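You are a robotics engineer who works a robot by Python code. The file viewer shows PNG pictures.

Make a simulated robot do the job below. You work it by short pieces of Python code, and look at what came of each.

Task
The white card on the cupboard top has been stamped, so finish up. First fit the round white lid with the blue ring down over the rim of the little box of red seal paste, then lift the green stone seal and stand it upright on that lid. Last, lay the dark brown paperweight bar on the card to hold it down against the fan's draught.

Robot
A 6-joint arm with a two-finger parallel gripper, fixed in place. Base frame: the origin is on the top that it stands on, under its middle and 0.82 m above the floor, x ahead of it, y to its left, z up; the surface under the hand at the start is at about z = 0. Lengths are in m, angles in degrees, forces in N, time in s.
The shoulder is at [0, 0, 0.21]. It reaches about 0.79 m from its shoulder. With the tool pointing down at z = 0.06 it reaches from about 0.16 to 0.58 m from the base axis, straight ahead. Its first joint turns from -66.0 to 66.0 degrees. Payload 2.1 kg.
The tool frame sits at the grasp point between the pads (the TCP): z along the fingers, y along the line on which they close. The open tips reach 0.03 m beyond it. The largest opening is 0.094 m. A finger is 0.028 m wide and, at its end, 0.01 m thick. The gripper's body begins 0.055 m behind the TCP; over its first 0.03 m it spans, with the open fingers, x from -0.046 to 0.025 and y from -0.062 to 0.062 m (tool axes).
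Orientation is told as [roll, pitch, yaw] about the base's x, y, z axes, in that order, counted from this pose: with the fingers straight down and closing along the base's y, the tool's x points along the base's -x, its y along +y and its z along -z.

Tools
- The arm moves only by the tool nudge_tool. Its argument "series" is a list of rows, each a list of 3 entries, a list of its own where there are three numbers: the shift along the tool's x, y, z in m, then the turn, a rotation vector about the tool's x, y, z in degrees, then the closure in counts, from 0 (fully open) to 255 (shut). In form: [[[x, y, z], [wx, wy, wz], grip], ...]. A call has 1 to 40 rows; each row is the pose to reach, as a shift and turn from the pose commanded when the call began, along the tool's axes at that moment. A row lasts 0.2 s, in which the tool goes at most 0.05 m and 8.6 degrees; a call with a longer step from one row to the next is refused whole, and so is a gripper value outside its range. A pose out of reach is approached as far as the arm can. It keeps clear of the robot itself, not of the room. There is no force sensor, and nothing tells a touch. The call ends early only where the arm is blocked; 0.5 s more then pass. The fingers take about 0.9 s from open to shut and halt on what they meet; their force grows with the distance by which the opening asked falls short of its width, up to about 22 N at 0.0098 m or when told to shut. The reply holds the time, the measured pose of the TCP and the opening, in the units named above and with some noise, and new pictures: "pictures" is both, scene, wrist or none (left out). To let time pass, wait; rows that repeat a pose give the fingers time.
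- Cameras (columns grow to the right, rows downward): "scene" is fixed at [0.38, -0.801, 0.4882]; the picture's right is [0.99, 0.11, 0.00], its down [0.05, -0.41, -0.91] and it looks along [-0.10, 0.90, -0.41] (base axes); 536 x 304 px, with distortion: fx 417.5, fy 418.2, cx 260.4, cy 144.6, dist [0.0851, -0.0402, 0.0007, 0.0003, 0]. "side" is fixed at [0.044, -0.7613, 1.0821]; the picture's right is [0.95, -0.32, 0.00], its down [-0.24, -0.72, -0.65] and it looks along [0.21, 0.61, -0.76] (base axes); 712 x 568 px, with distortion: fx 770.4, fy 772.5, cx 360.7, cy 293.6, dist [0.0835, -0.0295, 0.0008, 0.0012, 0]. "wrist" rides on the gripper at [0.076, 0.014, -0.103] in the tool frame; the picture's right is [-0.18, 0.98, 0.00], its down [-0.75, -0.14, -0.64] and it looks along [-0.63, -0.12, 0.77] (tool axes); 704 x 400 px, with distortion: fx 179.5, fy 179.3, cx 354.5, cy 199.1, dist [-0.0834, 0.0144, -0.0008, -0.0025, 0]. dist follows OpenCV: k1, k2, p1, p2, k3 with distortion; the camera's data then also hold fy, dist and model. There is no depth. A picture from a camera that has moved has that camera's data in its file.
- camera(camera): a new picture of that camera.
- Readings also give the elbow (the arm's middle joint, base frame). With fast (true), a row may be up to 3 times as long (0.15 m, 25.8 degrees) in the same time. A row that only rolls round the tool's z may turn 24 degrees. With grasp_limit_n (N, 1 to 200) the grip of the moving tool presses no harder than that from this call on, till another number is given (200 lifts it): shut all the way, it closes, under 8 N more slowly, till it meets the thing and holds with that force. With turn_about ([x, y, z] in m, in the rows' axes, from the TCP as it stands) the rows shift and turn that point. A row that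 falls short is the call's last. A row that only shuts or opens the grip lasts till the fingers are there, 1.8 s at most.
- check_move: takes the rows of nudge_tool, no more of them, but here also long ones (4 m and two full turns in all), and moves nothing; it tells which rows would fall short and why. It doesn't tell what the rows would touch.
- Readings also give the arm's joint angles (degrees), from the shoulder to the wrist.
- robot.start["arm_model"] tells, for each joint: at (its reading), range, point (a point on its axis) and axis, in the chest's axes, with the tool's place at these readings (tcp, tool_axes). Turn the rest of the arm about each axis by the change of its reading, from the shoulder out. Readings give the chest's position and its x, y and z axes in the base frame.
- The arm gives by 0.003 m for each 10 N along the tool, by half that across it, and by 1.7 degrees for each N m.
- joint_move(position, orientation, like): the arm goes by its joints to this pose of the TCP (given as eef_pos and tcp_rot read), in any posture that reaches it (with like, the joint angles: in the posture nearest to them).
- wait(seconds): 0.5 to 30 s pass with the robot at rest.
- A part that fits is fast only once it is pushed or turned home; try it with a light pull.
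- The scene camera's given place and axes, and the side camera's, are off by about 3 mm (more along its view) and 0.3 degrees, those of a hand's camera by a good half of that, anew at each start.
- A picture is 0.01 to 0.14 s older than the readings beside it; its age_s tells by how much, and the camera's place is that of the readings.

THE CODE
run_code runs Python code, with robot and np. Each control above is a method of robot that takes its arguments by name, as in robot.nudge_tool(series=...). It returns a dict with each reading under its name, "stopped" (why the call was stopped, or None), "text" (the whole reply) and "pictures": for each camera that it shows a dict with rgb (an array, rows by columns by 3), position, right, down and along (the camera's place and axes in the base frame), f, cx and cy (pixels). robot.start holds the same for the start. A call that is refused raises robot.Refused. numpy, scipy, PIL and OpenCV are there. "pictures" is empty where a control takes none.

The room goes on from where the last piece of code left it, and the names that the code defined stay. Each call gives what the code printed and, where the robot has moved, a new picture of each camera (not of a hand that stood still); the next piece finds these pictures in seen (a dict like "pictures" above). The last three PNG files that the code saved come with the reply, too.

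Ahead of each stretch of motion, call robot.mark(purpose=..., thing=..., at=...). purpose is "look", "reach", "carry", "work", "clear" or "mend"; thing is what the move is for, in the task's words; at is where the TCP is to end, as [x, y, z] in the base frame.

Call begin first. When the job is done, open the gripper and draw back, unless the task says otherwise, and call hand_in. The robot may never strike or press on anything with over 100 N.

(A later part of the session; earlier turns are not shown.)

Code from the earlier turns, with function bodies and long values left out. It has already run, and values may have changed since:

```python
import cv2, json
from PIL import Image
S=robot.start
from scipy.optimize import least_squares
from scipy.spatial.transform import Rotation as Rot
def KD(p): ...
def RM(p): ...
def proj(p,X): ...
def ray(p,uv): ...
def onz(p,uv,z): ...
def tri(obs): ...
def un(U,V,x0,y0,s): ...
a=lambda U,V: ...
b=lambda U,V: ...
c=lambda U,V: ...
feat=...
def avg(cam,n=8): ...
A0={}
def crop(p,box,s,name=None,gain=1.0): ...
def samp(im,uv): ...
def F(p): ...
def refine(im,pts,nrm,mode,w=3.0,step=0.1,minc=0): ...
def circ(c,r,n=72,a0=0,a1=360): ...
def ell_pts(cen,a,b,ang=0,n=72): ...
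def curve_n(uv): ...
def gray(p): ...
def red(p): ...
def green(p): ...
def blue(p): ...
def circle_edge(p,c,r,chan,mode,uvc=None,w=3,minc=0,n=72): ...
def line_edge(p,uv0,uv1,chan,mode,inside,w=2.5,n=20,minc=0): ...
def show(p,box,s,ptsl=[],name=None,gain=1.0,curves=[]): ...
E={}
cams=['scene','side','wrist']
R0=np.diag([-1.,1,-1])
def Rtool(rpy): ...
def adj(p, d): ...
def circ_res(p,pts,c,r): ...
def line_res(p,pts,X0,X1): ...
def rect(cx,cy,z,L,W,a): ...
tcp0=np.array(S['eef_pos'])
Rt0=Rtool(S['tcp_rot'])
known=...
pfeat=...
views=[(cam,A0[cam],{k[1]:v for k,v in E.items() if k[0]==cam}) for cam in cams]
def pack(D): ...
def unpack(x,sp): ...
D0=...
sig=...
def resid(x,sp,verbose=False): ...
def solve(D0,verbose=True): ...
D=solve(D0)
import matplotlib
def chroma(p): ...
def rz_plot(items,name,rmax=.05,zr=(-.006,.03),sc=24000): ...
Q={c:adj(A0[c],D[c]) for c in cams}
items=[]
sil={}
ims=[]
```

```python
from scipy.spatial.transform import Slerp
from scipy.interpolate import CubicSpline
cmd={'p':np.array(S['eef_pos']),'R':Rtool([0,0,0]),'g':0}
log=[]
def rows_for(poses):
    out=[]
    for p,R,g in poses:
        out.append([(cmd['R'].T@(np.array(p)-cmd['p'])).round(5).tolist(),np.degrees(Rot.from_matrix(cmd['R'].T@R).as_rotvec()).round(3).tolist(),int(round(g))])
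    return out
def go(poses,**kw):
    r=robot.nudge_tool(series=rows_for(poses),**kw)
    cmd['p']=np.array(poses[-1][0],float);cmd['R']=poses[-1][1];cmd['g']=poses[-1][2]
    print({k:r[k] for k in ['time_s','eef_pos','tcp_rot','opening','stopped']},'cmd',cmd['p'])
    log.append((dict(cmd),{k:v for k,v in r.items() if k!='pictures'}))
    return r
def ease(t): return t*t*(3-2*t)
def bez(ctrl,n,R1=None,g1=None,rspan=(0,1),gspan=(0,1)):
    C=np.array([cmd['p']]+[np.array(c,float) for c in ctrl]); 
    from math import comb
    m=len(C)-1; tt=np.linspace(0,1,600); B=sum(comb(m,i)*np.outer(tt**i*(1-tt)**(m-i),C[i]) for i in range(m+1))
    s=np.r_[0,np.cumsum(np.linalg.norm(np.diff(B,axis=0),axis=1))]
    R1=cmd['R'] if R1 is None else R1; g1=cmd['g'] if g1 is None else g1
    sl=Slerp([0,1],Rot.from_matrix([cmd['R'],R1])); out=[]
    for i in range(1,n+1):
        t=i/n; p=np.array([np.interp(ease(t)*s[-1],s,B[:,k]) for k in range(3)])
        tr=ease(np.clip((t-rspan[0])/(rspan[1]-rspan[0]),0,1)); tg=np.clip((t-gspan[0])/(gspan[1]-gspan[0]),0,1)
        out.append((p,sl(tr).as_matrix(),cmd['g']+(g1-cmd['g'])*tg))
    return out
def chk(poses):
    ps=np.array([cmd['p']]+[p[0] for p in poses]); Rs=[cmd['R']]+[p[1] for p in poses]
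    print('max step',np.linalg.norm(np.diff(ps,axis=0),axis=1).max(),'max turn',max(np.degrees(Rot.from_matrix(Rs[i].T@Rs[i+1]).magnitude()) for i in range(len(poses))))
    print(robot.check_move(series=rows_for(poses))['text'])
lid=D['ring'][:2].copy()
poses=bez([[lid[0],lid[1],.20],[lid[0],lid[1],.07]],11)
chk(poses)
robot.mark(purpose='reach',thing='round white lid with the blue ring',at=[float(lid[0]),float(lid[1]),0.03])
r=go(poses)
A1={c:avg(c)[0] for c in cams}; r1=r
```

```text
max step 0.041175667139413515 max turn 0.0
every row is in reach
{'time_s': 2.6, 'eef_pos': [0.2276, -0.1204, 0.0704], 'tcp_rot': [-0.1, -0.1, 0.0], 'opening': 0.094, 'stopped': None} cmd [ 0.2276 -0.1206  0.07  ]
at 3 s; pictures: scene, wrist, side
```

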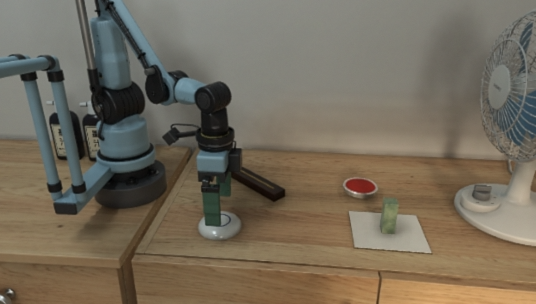

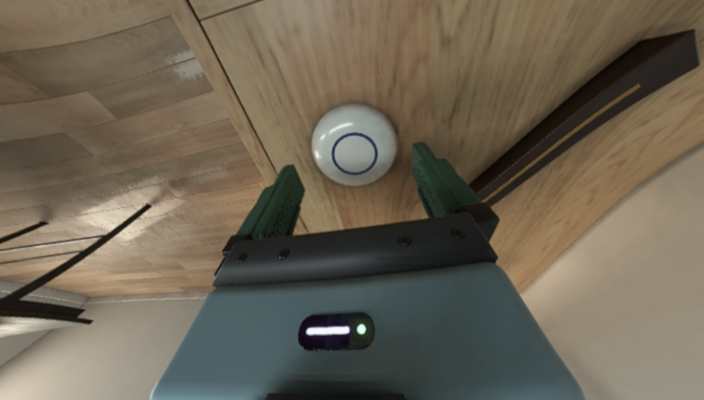

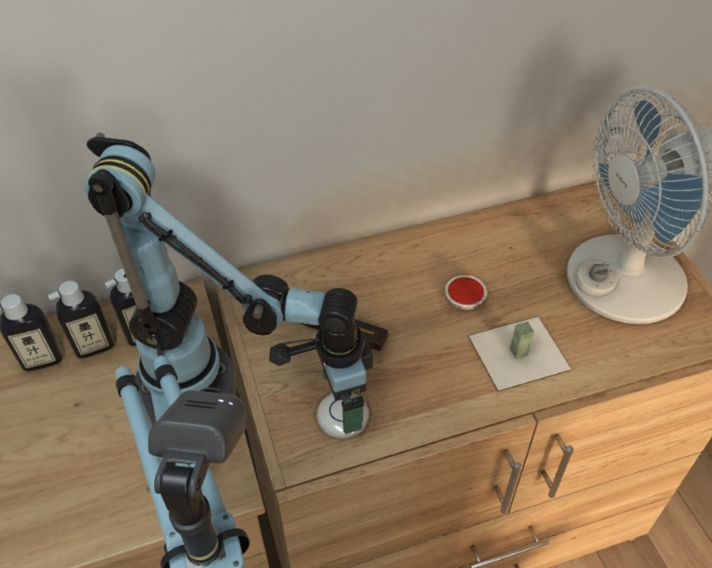

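```python
def toolpts(r,pts): return np.array(r['eef_pos'])+np.array(pts)@Rtool(r['tcp_rot']).T
def tips(r,op=None):
    h=(r['opening'] if op is None else op)/2
    return [toolpts(r,[[-.014,s*h,.03],[.014,s*h,.03],[.014,s*(h+.01),.03],[-.014,s*(h+.01),.03]]) for s in (-1,1)]
Q1={c:adj(A1[c],D[c]) for c in cams}
e=circle_edge(Q1['wrist'],D['ring'][:3],D['ring'][3],gray,'min',w=4,minc=10)[0]
e2=circle_edge(Q1['side'],D['paste'][:3],D['paste'][3],green,'rise',w=2.5,minc=15)[0]
views[1][2]['paste']=e2
views.append(('wrist',A1['wrist'],{'ring':e}))
show(Q1['wrist'],(260,90,450,220),7,[e],'a.png',1.3,[proj(Q1['wrist'],t) for t in tips(r1)]+[proj(Q1['wrist'],circ(D['ring'][:3],D['ring'][3])),proj(Q1['wrist'],circ([*lid,0],.042))])
show(Q1['scene'],(185,165,255,250),12,[],'b.png',1.3,[proj(Q1['scene'],t) for t in tips(r1)])
show(Q1['side'],(305,365,385,445),12,[],'c.png',1.3,[proj(Q1['side'],t) for t in tips(r1)])
print(A1['wrist']['position'],A0['wrist']['position'])
```

```text
[ 0.1522 -0.105   0.1734] [ 0.2632 -0.1169  0.4479]
at 3 s; pictures: a.png, b.png, c.png
```

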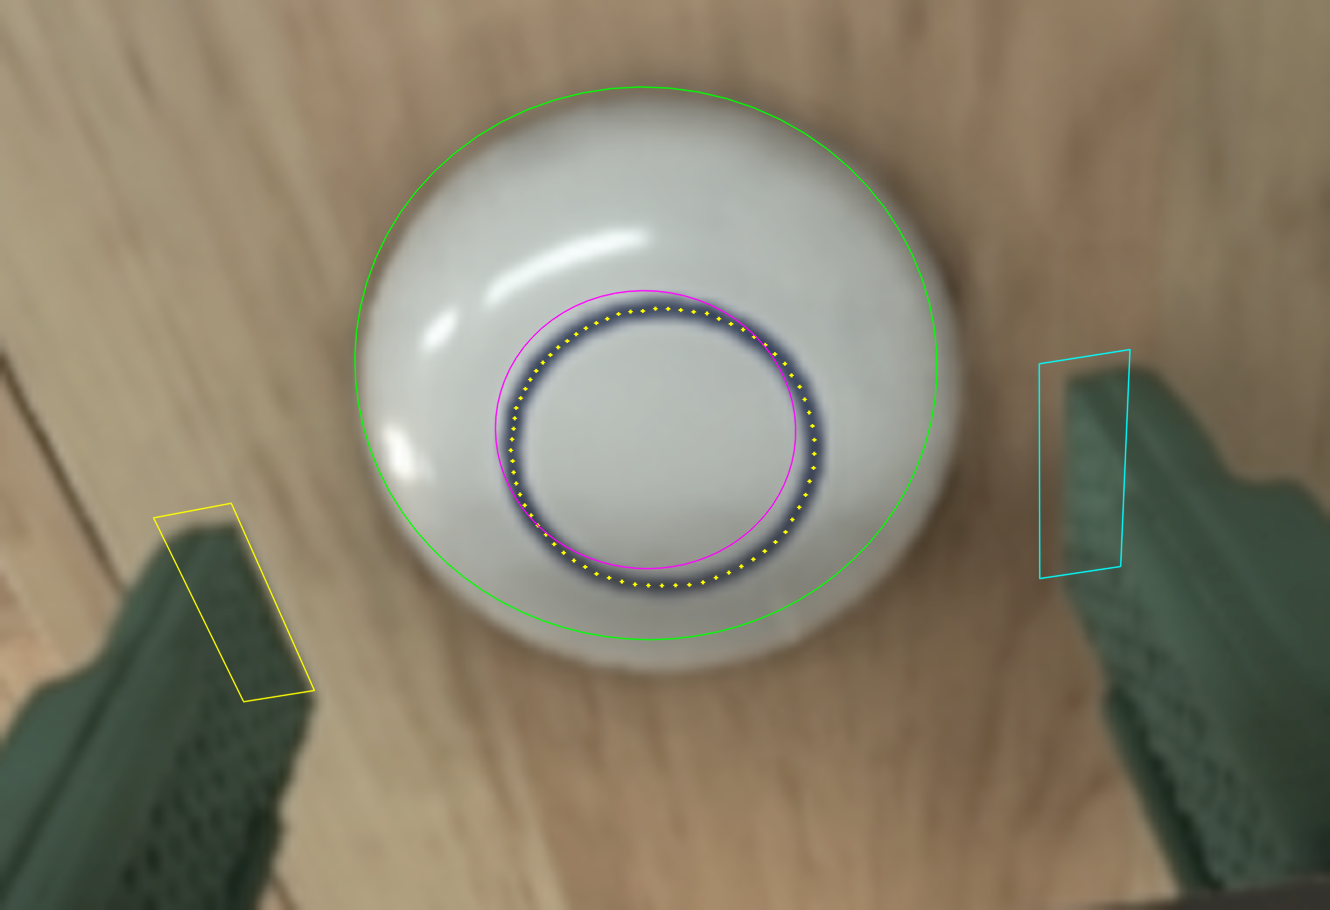

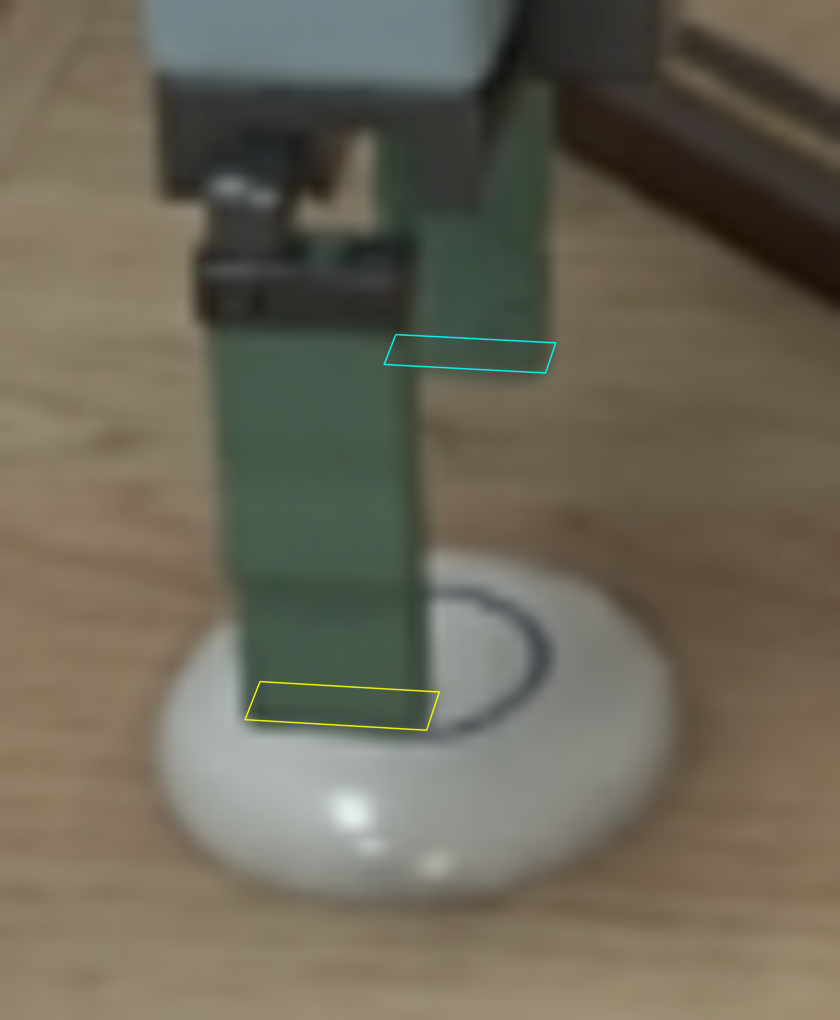

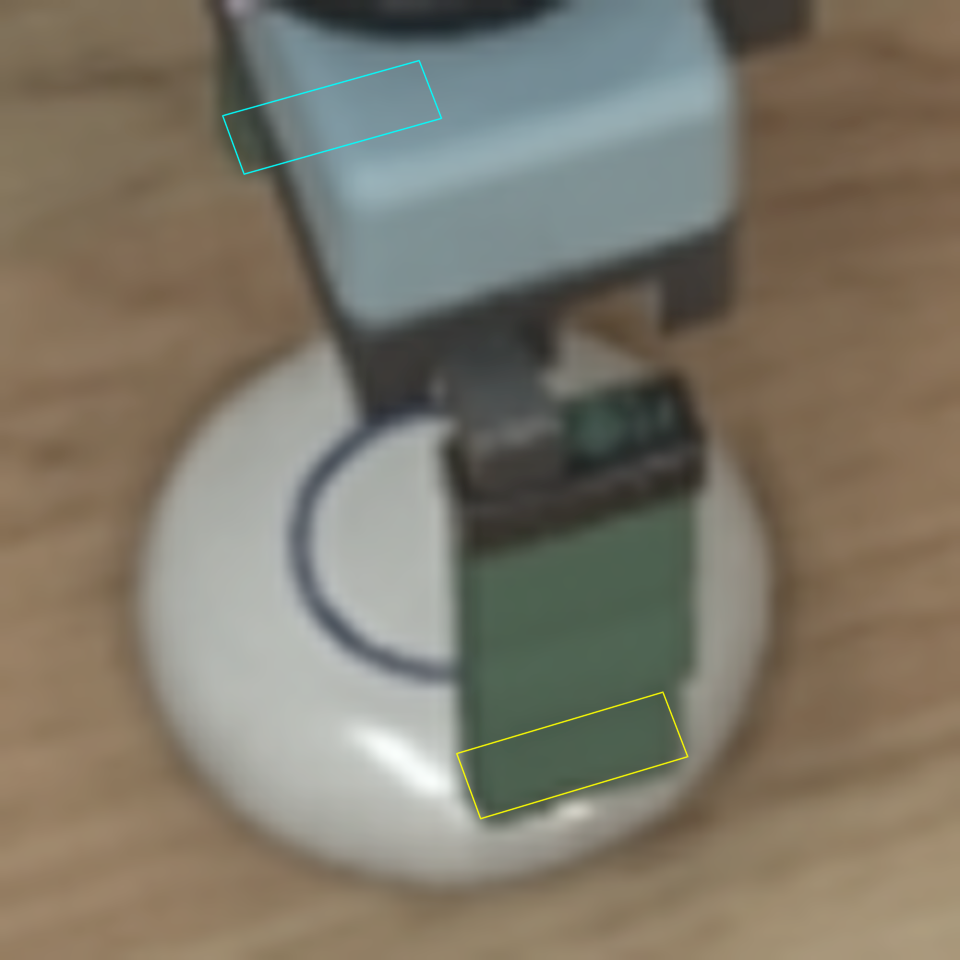

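```python
for r,p in [(S,A0['wrist']),(r1,A1['wrist'])]:
    Rt=Rtool(r['tcp_rot'])
    print(Rt.T@(p['position']-np.array(r['eef_pos'])), (RM(p)@Rt).ravel())
    print(p['position'],p['right'],p['down'],p['along'])
print(r1['text'])
for i in range(3):
    rr=robot.camera(camera='wrist'); print(list(rr.keys()), rr['pictures']['wrist']['position'])
print(seen['wrist']['position'])
```

```text
[ 0.077   0.0144 -0.1032] [-0.1836  0.983  -0.001  -0.7537 -0.1414 -0.6418 -0.631  -0.1171  0.7669]
[ 0.2632 -0.1169  0.4479] [ 0.1836  0.983  -0.0004] [ 0.7526 -0.1403  0.6433] [ 0.6324 -0.1185 -0.7655]
[ 0.0752  0.0152 -0.1032] [-0.1826  0.9832 -0.0011 -0.7544 -0.1408 -0.6411 -0.6305 -0.1163  0.7675]
[ 0.1522 -0.105   0.1734] [ 0.1826  0.9831 -0.0003] [ 0.7533 -0.1397  0.6426] [ 0.6318 -0.1176 -0.7661]
time_s: 2.6
eef_pos: [0.2276, -0.1204, 0.0704]
tcp_rot: [-0.1, -0.1, 0.0]
opening: 0.094
joint angles: [28.1, -0.3, 0.0, 140.6, 0.0, 89.9, -28.0]
elbow: [-0.0008, 0.0019, 0.4594]
joints allow a turn about the tool's z of: [200.0, -140.0]
chest position: [-0.0004, -0.0003, 0.2096]
chest axes: [[1.0, 0.0, 0.0], [0.0, 1.0, 0.0], [0.0, 0.0, 1.0]]
['stopped', 'text', 'taken', 'pictures'] [ 0.1522 -0.105   0.1734]
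['stopped', 'text', 'taken', 'pictures'] [ 0.1522 -0.105   0.1734]
['stopped', 'text', 'taken', 'pictures'] [ 0.1522 -0.105   0.1734]
[ 0.1522 -0.105   0.1734]
at 3 s; pictures: none, as the robot has not moved
```

```python
i1=crop(A1['wrist'],(255,155,315,235),11,None,1.8); i2=crop(A1['wrist'],(402,135,462,215),11,None,1.8)
Image.fromarray(np.hstack([i1,i2])).save('a.png')
i1=crop(A0['wrist'],(255,155,315,235),11,None,1.8); i2=crop(A0['wrist'],(402,135,462,215),11,None,1.8)
Image.fromarray(np.hstack([i1,i2])).save('b.png')
```

```text
at 3 s; pictures: a.png, b.png
```

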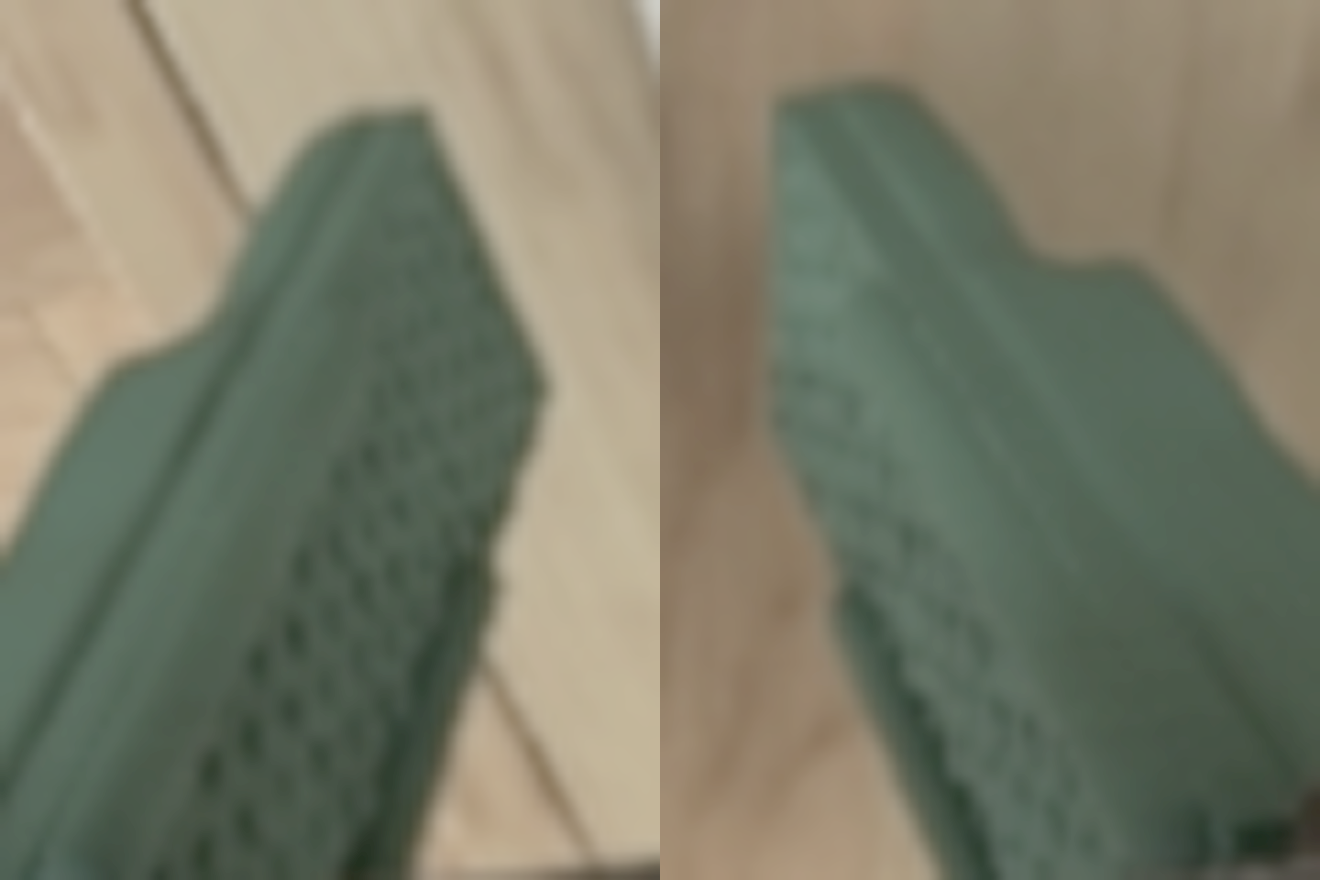

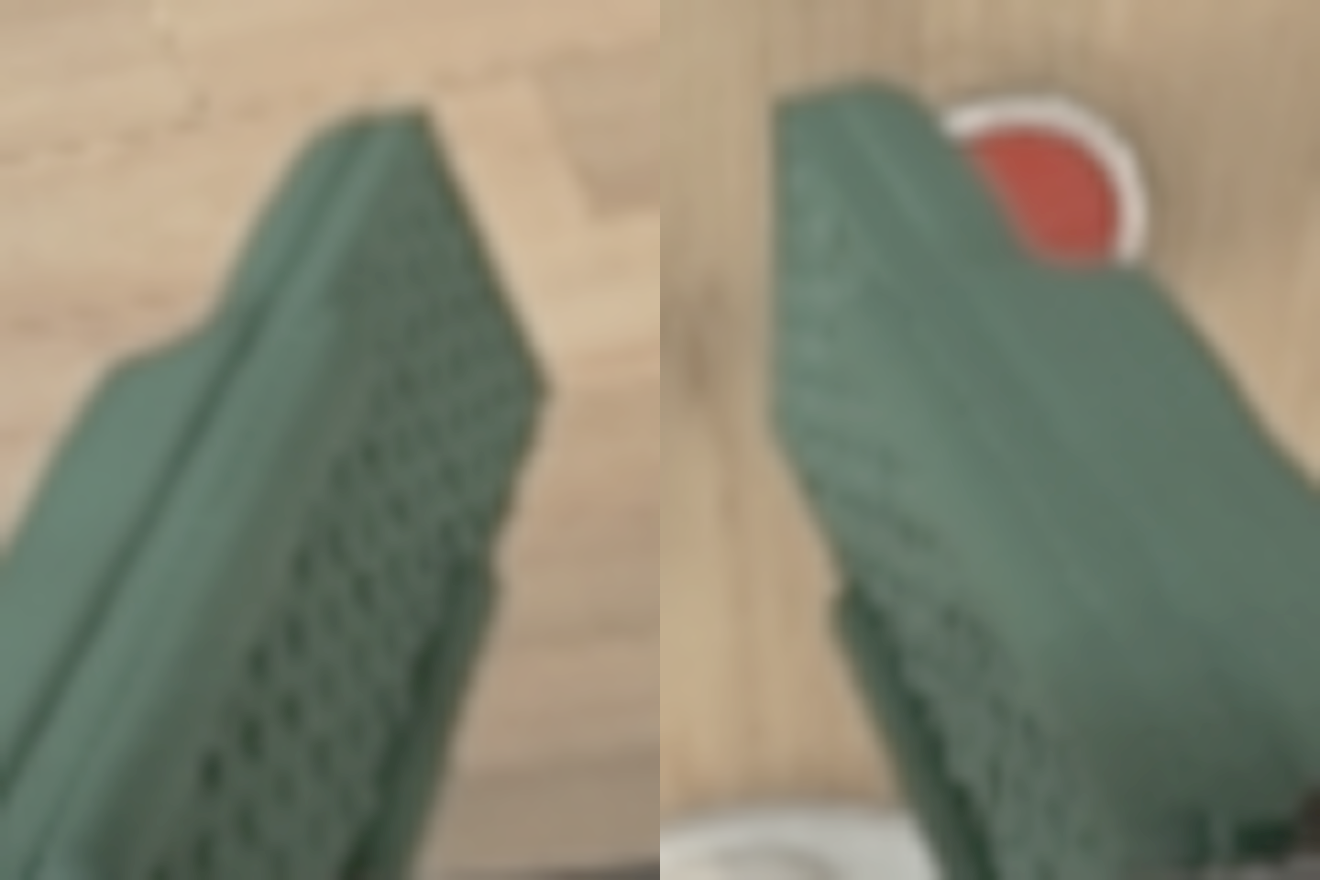

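```python
camT=np.array([.076,.0144,-.1032])
Mt=(RM(A0['wrist'])@Rtool(S['tcp_rot'])+RM(A1['wrist'])@Rtool(r1['tcp_rot']))/2
u_,s_,vt_=np.linalg.svd(Mt);Mt=u_@vt_
wt=dict(A0['wrist']); wt['position']=camT; wt['right'],wt['down'],wt['along']=Mt   # wrist camera in the tool frame
def tool_from_cam(p):
    Rt=RM(p).T@Mt; return p['position']-Rt@camT,Rt
padobs=[((1,-1),un(427,103,255,155,11)),((-1,-1),un(548,388,255,155,11)),((1,1),un(116,100,402,135,11)),((-1,1),un(112,418,402,135,11))]
for p in (A0['wrist'],A1['wrist']): print(tool_from_cam(p)[0])
# fingertip marks in fixed cameras: (cam, picture, wrist view index, tool point, pixel, sigma)
tipobs=[('scene',A0['scene'],2,[0,-1,1],un(362,820,240,0,10),.4),('side',A0['side'],2,[0,-1,1],un(540,913,370,190,8),.6),
        ('scene',A1['scene'],3,[0,-1,1],un(333,734,185,165,12),.4),('side',A1['side'],3,[0,-1,1],un(585,800,305,365,12),.6)]
known=[]
resid0=resid
def resid(x,sp,verbose=False):
    D=unpack(x,sp); r=[resid0(x,sp,verbose)]
    w,h,zt,ho=D['pad']; r.append((D['pad']-[.0135,.0475,.03,.057])/[.001,.001,.0005,.001])
    q=adj(wt,D['wrist'])
    for (sx,sy),uv in padobs:
        e=proj(q,[sx*w,sy*h,zt])[0]-uv; r.append(e/.3)
        if verbose: print('pad',e)
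    for cam,p,vi,pt,uv,s in tipobs:
        pw=views[vi][1]
        if 'v%d'%vi in D: pw=adj(pw,D['v%d'%vi])
        t,Rt=tool_from_cam(pw); e=proj(adj(p,D[cam]),t+Rt@[0,pt[1]*ho,.03])[0]-uv; r.append(e/s)
        if verbose: print('tip',cam,e)
    return np.concatenate(r)
pfeat['gold end2']=pfeat['gold end2'][:2]
D['pad']=np.array([.0135,.0475,.03,.057]); D['v2']=np.zeros(6); D['v3']=np.zeros(6)
D=solve(D)
t,Rt=tool_from_cam(adj(A1['wrist'],D['v3'])); print('tool',t,'ring in tool',Rt.T@(D['ring'][:3]-t))
```

```text
[ 0.3394 -0.1315  0.3449]
[ 0.2283 -0.1195  0.0703]
0 scene ring 0.02 0.09
0 scene paste 0.08 0.11
0 scene card0 0.04 0.16
0 scene card1 -0.03 0.1
0 scene card2 0.02 0.14
0 scene card3 -0.12 0.12
1 side ring 0.02 0.07
1 side paste -0.06 0.16
1 side card0 0.07 0.14
1 side card1 0.01 0.09
1 side card2 0.01 0.12
1 side card3 0.02 0.09
2 wrist ring 0.02 0.07
2 wrist card0 -0.12 0.12
2 wrist card1 0.05 0.24
2 wrist card2 -0.04 0.16
2 wrist card3 0.16 0.1
3 wrist ring -0.03 0.09
pad [-0.1663  0.2293]
pad [ 0.2353 -0.2945]
pad [-0.0111 -0.1019]
pad [0.0133 0.2169]
tip scene [-0.051   0.0831]
tip side [-0.2552 -0.0742]
tip scene [-0.0004  0.1784]
tip side [-0.0865 -0.0422]
cost 18.923722982677695
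scene [ 0.0018  0.0001  0.0044 -0.0036 -0.0052 -0.0018] [0.0018 0.0018 0.002  0.0025 0.0024 0.0023]
side [-0.001  -0.0016  0.0065 -0.0012  0.0001 -0.0009] [0.0022 0.0022 0.0027 0.0018 0.0019 0.0022]
wrist [-0.0003 -0.0006  0.0022  0.0013 -0.0031 -0.0029] [0.0004 0.0004 0.0009 0.0019 0.0023 0.0016]
ring [ 0.2283 -0.1195  0.0146  0.0204] [0.0005 0.0005 0.0008 0.0001]
paste [0.5171 0.0478 0.0145 0.0326] [0.0011 0.0013 0.0016 0.0002]
card [ 0.5524 -0.099   0.0019  0.1339  0.1187  0.0007] [0.001  0.0009 0.0013 0.0005 0.0005 0.0049]
gold end [0.3254 0.0062 0.0193] [0.0008 0.0014 0.0019]
gold end2 [0.2053 0.1113 0.0205] [0.0011 0.0026 0.0026]
bar top1 [0.1807 0.1135 0.0167] [0.0011 0.0027 0.0026]
bar top2 [0.2031 0.1349 0.0204] [0.0011 0.0028 0.0027]
bar top3 [0.3505 0.0039 0.0187] [0.001  0.0022 0.0023]
bar top4 [ 0.3291 -0.0195  0.0178] [0.001  0.0021 0.0023]
seal top -- [ 0.5411 -0.1094  0.0674] [0.0013 0.002  0.0021]
seal top +- [ 0.5632 -0.1103  0.069 ] [0.0014 0.002  0.0021]
seal top ++ [ 0.5626 -0.0891  0.0692] [0.0014 0.0021 0.0022]
seal top -+ [ 0.5418 -0.0863  0.0664] [0.0013 0.0021 0.0021]
seal bot -- [ 0.5414 -0.1113  0.0034] [0.0014 0.0021 0.0024]
seal bot +- [ 0.5644 -0.1112  0.004 ] [0.0014 0.0021 0.0024]
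bar bot4 [ 0.3287 -0.0186  0.0008] [0.001  0.0021 0.0024]
pad [0.0134 0.0483 0.0301 0.057 ] [0.0002 0.0003 0.0005 0.0007]
v2 [ 0.0002  0.0002 -0.      0.0006 -0.0013 -0.0006] [0.0004 0.0004 0.0004 0.0012 0.0012 0.0013]
v3 [-0.0003 -0.0003 -0.     -0.0006  0.0007  0.0002] [0.0004 0.0004 0.0004 0.0014 0.0014 0.0014]
tool [ 0.228  -0.1199  0.0701] ring in tool [-0.0003  0.0005  0.0555]
at 3 s; pictures: none, as the robot has not moved
```

```python
tgt=cmd['p']+[.0003,.0005,0]; tgt[2]=.0312
robot.mark(purpose='reach',thing='round white lid with the blue ring',at=tgt.tolist())
r=go(bez([tgt],5))
r=go([(cmd['p'],cmd['R'],255)],grasp_limit_n=14)
A2={c:avg(c,6)[0] for c in cams}; r2=r
print(tool_from_cam(A2['wrist'])[0])
Q2={c:adj(A2[c],D[c]) for c in cams}
crop(Q2['wrist'],(260,100,450,250),6,'a.png',1.3)
crop(Q2['scene'],(185,180,255,255),12,'b.png',1.3);
```

```text
{'time_s': 4.0, 'eef_pos': [0.2284, -0.1214, 0.0318], 'tcp_rot': [-0.1, -0.1, 0.0], 'opening': 0.094, 'stopped': None} cmd [ 0.2279 -0.1201  0.0312]
{'time_s': 5.2, 'eef_pos': [0.2283, -0.1214, 0.0318], 'tcp_rot': [-0.1, -0.1, 0.0], 'opening': 0.0815, 'stopped': None} cmd [ 0.2279 -0.1201  0.0312]
[ 0.2279 -0.1204  0.0323]
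at 5 s; pictures: scene, wrist, side, a.png, b.png
```

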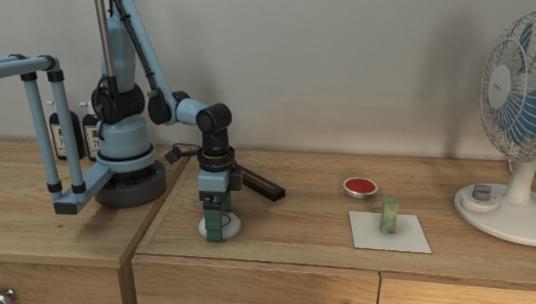

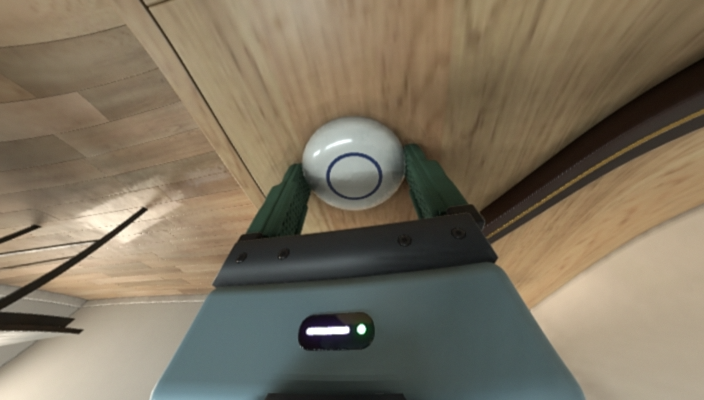

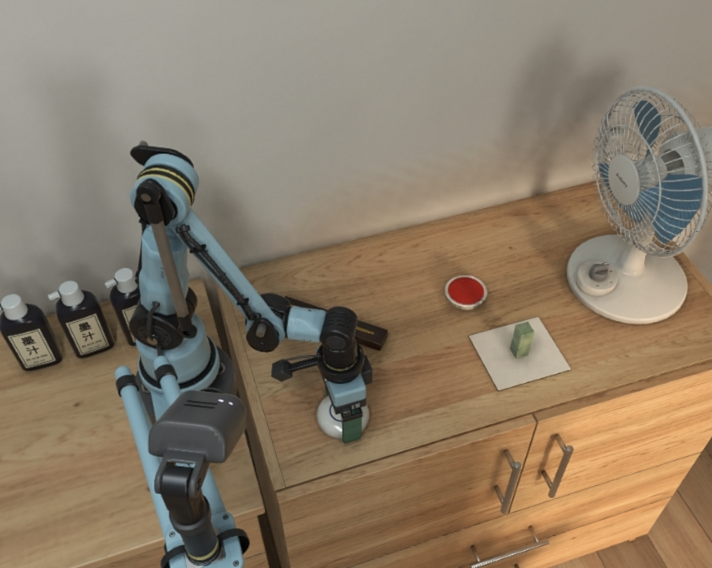

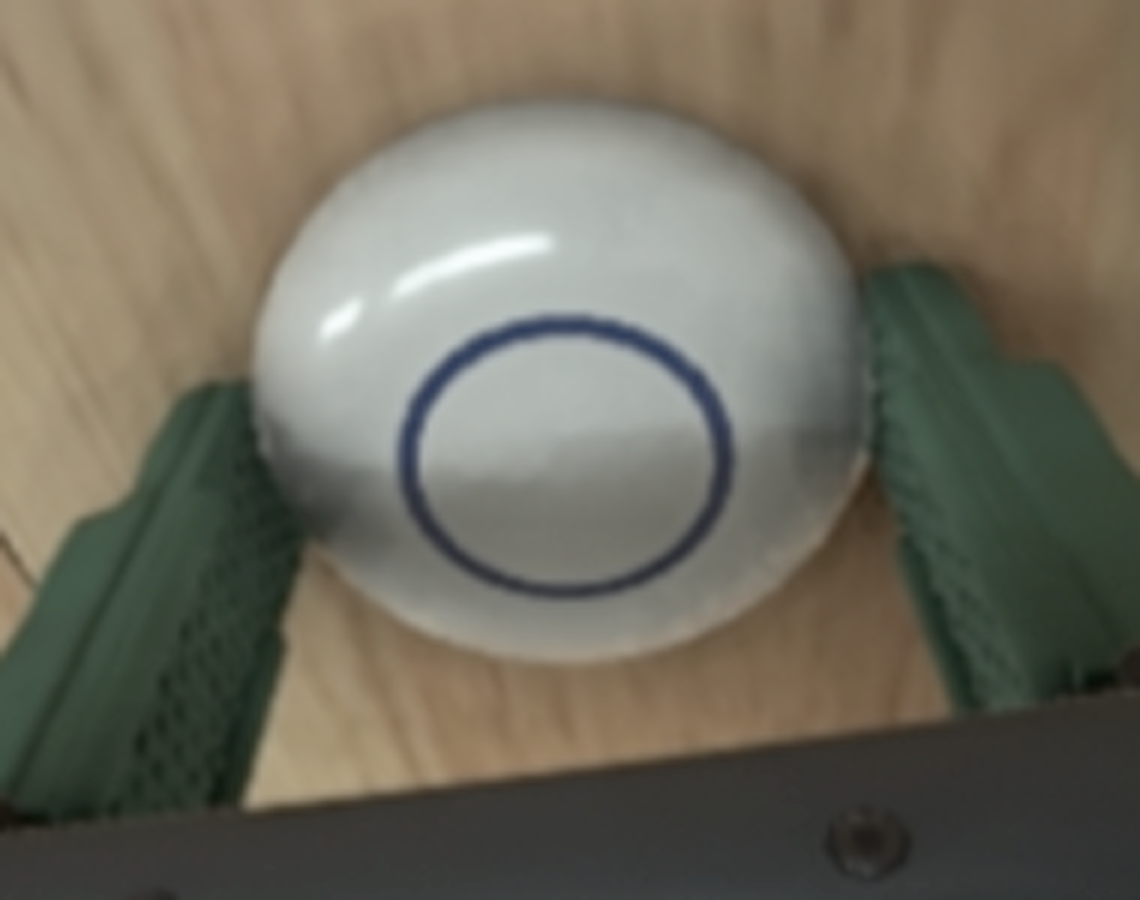

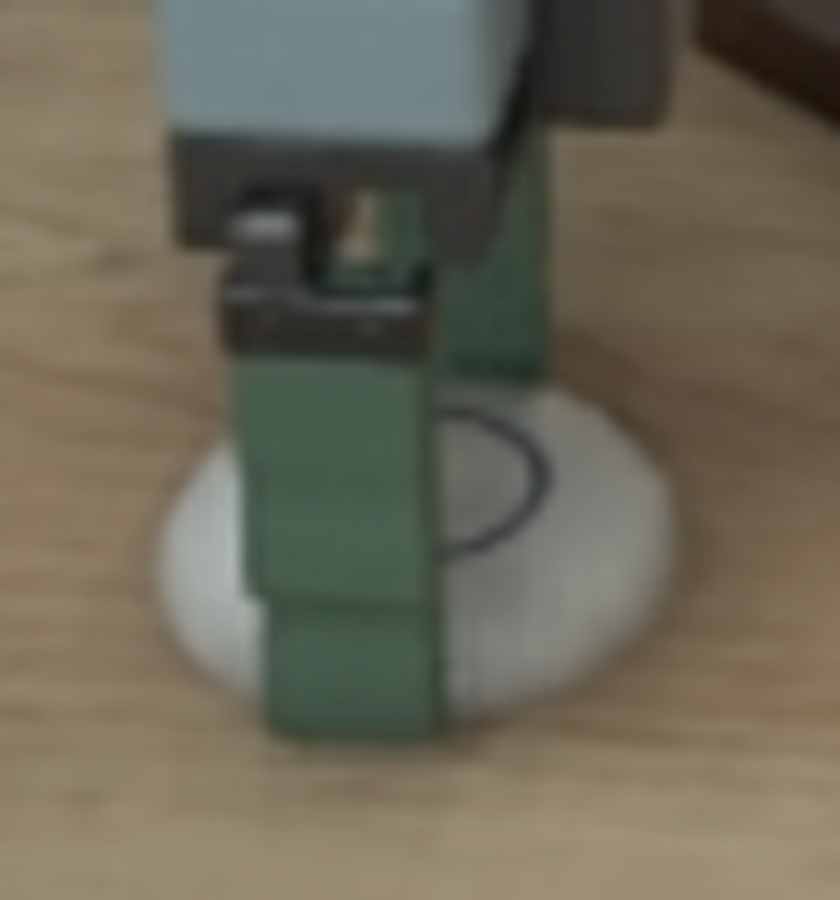

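```python
def ring_in_tool(p,guess=(0,0,.017),rad=None,show_=None):
    q=adj(wt,D['wrist']); q['rgb']=p['rgb']; q['f32']=F(p); rad=rad or D['ring'][3]
    c=np.array(guess,float)
    for it in range(2):
        e=circle_edge(q,c,rad,lambda p:F(p)[...,:2].mean(2),'min',w=5 if it==0 else 3,minc=8)[0]
        s=least_squares(lambda x:circ_res(q,e,x,rad),c,x_scale=1e-3,loss='soft_l1',f_scale=.3); c=s.x
    def f(x):
        Rr=Rot.from_rotvec([x[3],x[4],0]).as_matrix(); q2=dict(q); q2['position']=Rr.T@(q['position']-x[:3]); q2['right'],q2['down'],q2['along']=RM(q)@Rr
        return circ_res(q2,e,np.zeros(3),rad)
    s2=least_squares(f,np.r_[c,0,0],x_scale=1e-3,loss='soft_l1',f_scale=.3)
    print('ring in tool',c,'rms',s.fun.std().round(2),'| free tilt',s2.x[:3],np.degrees(s2.x[3:]).round(1),'n',len(e))
    return c,e
c2,e2=ring_in_tool(A2['wrist'])
box=D['paste'][:2].copy()
tgt=np.array([box[0]+c2[0],box[1]-c2[1],.125])
poses=bez([cmd['p']+[0,0,.11],[tgt[0]-.10,tgt[1]-.06,.15],tgt],15)
chk(poses)
robot.mark(purpose='carry',thing='round white lid with the blue ring',at=[float(tgt[0]),float(tgt[1]),0.04])
r=go(poses)
A3={c:avg(c,8)[0] for c in cams}; r3=r
print(tool_from_cam(A3['wrist'])[0])
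c3,e3=ring_in_tool(A3['wrist'],c2)
Q3={c:adj(A3[c],D[c]) for c in cams}
show(Q3['wrist'],(280,70,430,230),7,[],'a.png',1.2,[proj(Q3['wrist'],circ(D['paste'][:3],D['paste'][3]))])
crop(Q3['scene'],(325,115,400,210),11,'b.png',1.3);
crop(Q3['side'],(430,210,520,320),10,'c.png',1.3);
```

```text
ring in tool [-0.0007 -0.      0.0163] rms 0.08 | free tilt [-0.0006 -0.      0.0162] [0.  0.1] n 72
max step 0.0382298049260593 max turn 0.0
every row is in reach
{'time_s': 8.5, 'eef_pos': [0.5171, 0.0461, 0.1244], 'tcp_rot': [-0.1, 0.0, -0.1], 'opening': 0.0815, 'stopped': None} cmd [0.5164 0.0478 0.125 ]
[0.5175 0.0478 0.1252]
ring in tool [-0.0006 -0.      0.0162] rms 0.08 | free tilt [-0.0007 -0.      0.0162] [-0.2 -0.1] n 72
at 9 s; pictures: scene, wrist, side, a.png, b.png, c.png
```

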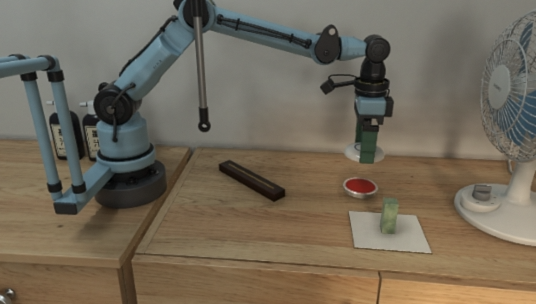

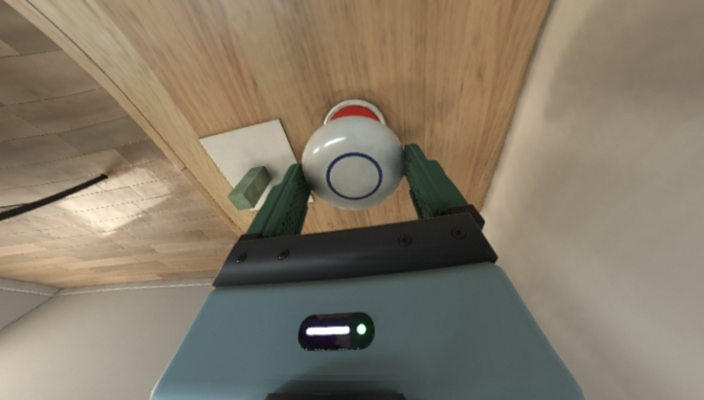

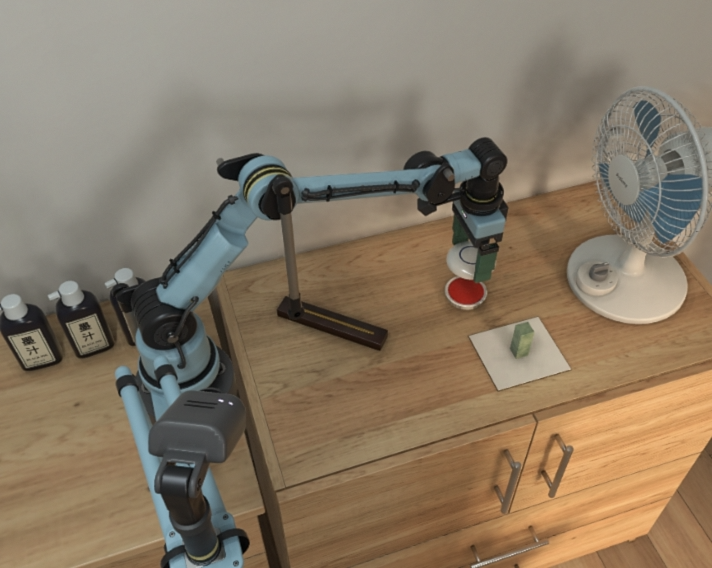

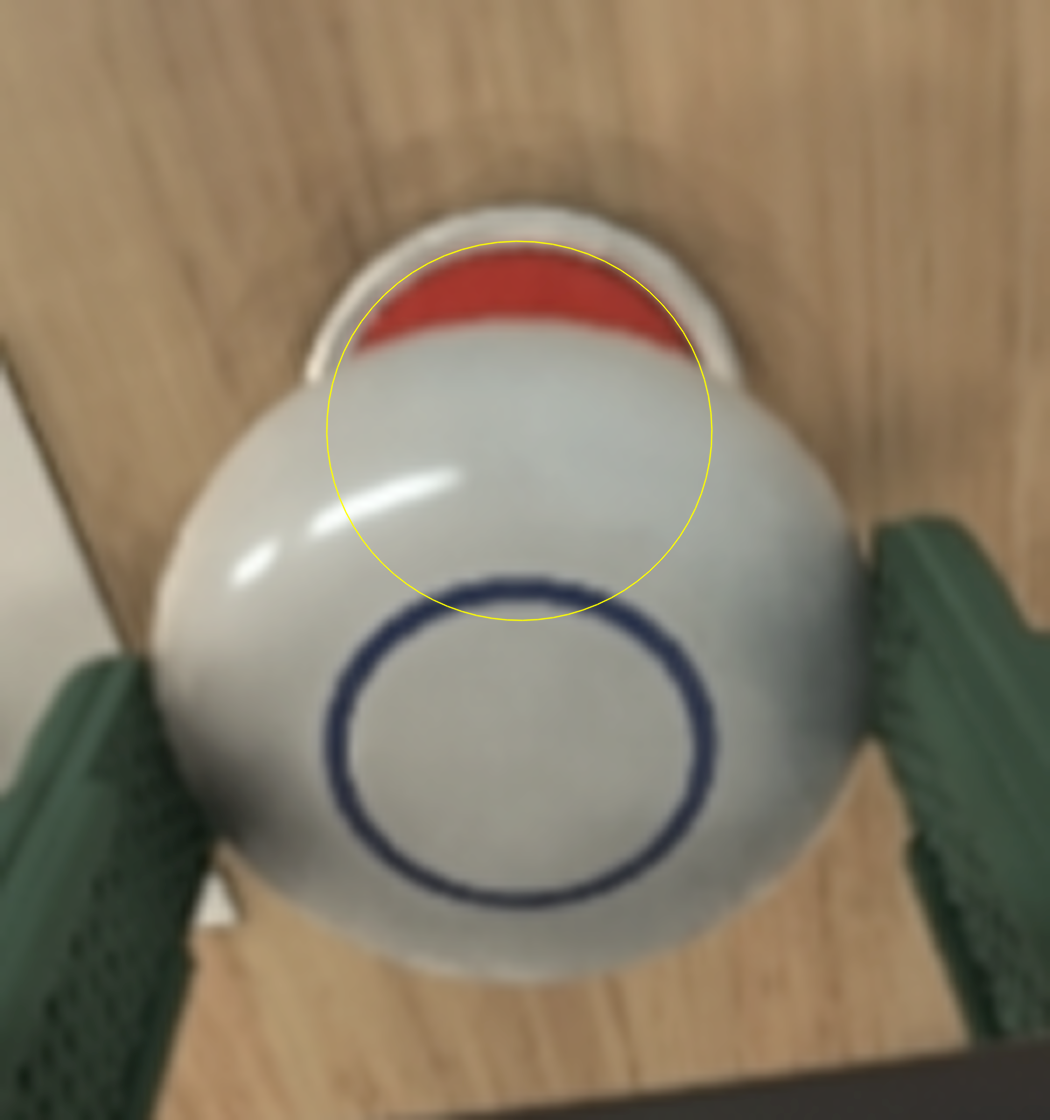

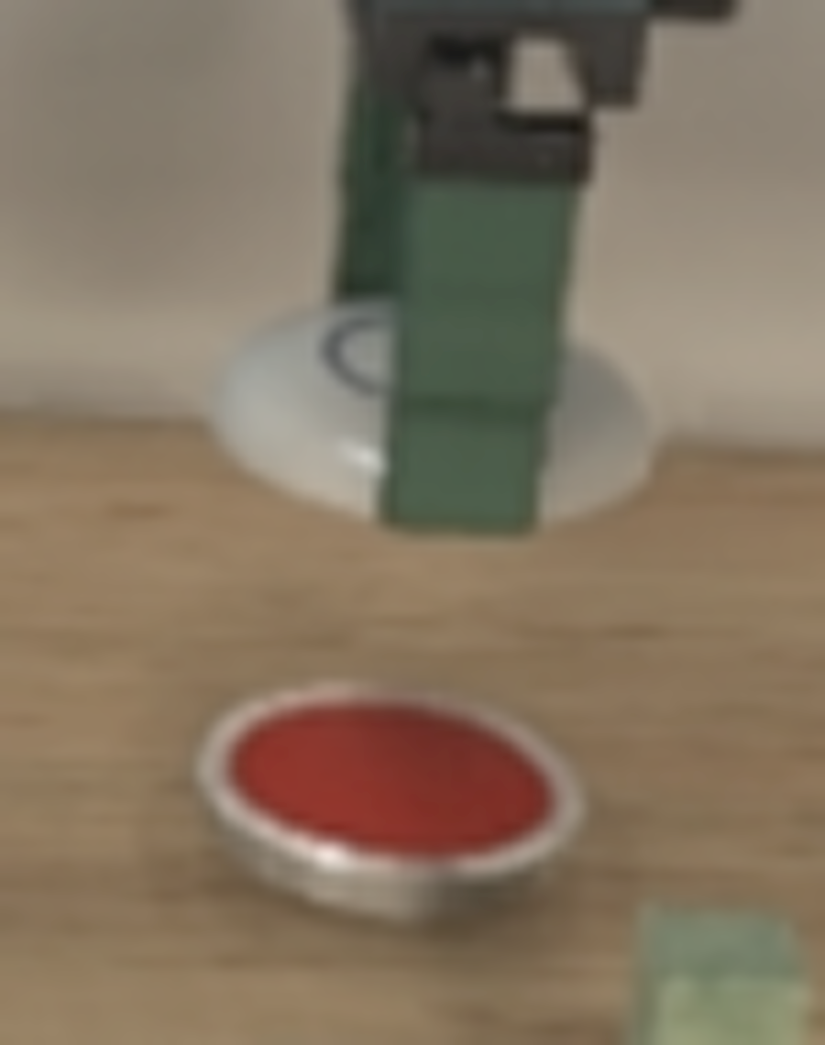

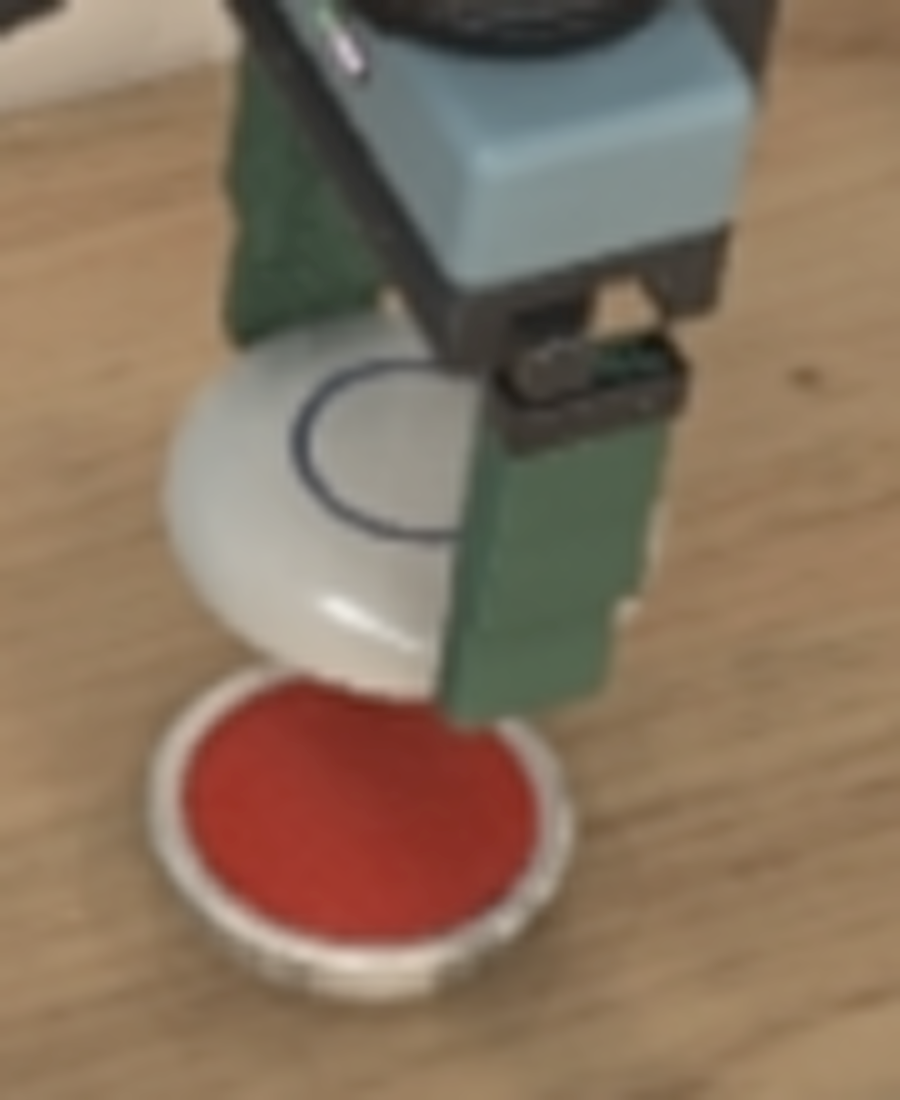

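```python
def arc_edge(p,c,r,chan,mode,keep=None,w=2.5,minc=8,n=72):
    uv=proj(p,circ(c,r,n)); e,s,ok=refine(chan(p),uv,curve_n(uv),mode,w,minc=minc)
    ang=np.linspace(0,360,n,endpoint=False)[ok]
    if keep is not None:
        m=np.zeros(len(e),bool)
        for a0,a1 in keep: m|=((ang-a0)%360)<=((a1-a0)%360)
        e=e[m]
    return e
pc=D['paste'][:3]
rimE={}
rimE['scene']=arc_edge(Q['scene'],pc+[0,0,.001],.0375,blue,'fall',[(5,200)])
rimE['side']=arc_edge(Q1['side'],pc+[0,0,.001],.0375,blue,'fall',[(-30,160)])
rimE['wrist']=arc_edge(Q3['wrist'],pc+[0,0,.001],.0375,blue,'fall',[(115,240)])
pasteW=arc_edge(Q3['wrist'],pc,.032,green,'rise',[(120,230)])
t3,Rt3=tool_from_cam(A3['wrist']); hr=t3+Rt3@c3
rg=lambda p:F(p)[...,:2].mean(2)
hS=arc_edge(Q3['scene'],hr,.0204,rg,'min',[(135,235)],w=2)
hD=arc_edge(Q3['side'],hr,.0204,rg,'min',[(70,250)],w=2)
C=rect(*D['card']); cs=proj(Q3['wrist'],C)
cw={'card3':line_edge(Q3['wrist'],cs[3],cs[0],blue,'fall',cs.mean(0),minc=10)[0],
    'card0':line_edge(Q3['wrist'],cs[0],proj(Q3['wrist'],C[0]*.6+C[1]*.4)[0],blue,'fall',cs.mean(0),minc=10)[0],
    'card2':line_edge(Q3['wrist'],cs[3],proj(Q3['wrist'],C[3]*.5+C[2]*.5)[0],blue,'fall',cs.mean(0),minc=10)[0]}
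show(Q3['wrist'],(190,90,410,220),6,[rimE['wrist'],pasteW,*cw.values()],'a.png',1.2)
i1=show(Q['scene'],(335,130,395,205),11,[rimE['scene']]); i2=show(Q3['scene'],(335,130,395,205),11,[hS])
Image.fromarray(np.hstack([i1,i2])).save('b.png')
i1=show(Q1['side'],(438,240,502,318),10,[rimE['side']]); i2=show(Q3['side'],(438,240,502,318),10,[hD])
Image.fromarray(np.hstack([i1,i2])).save('c.png')
```

```text
at 9 s; pictures: a.png, b.png, c.png
```

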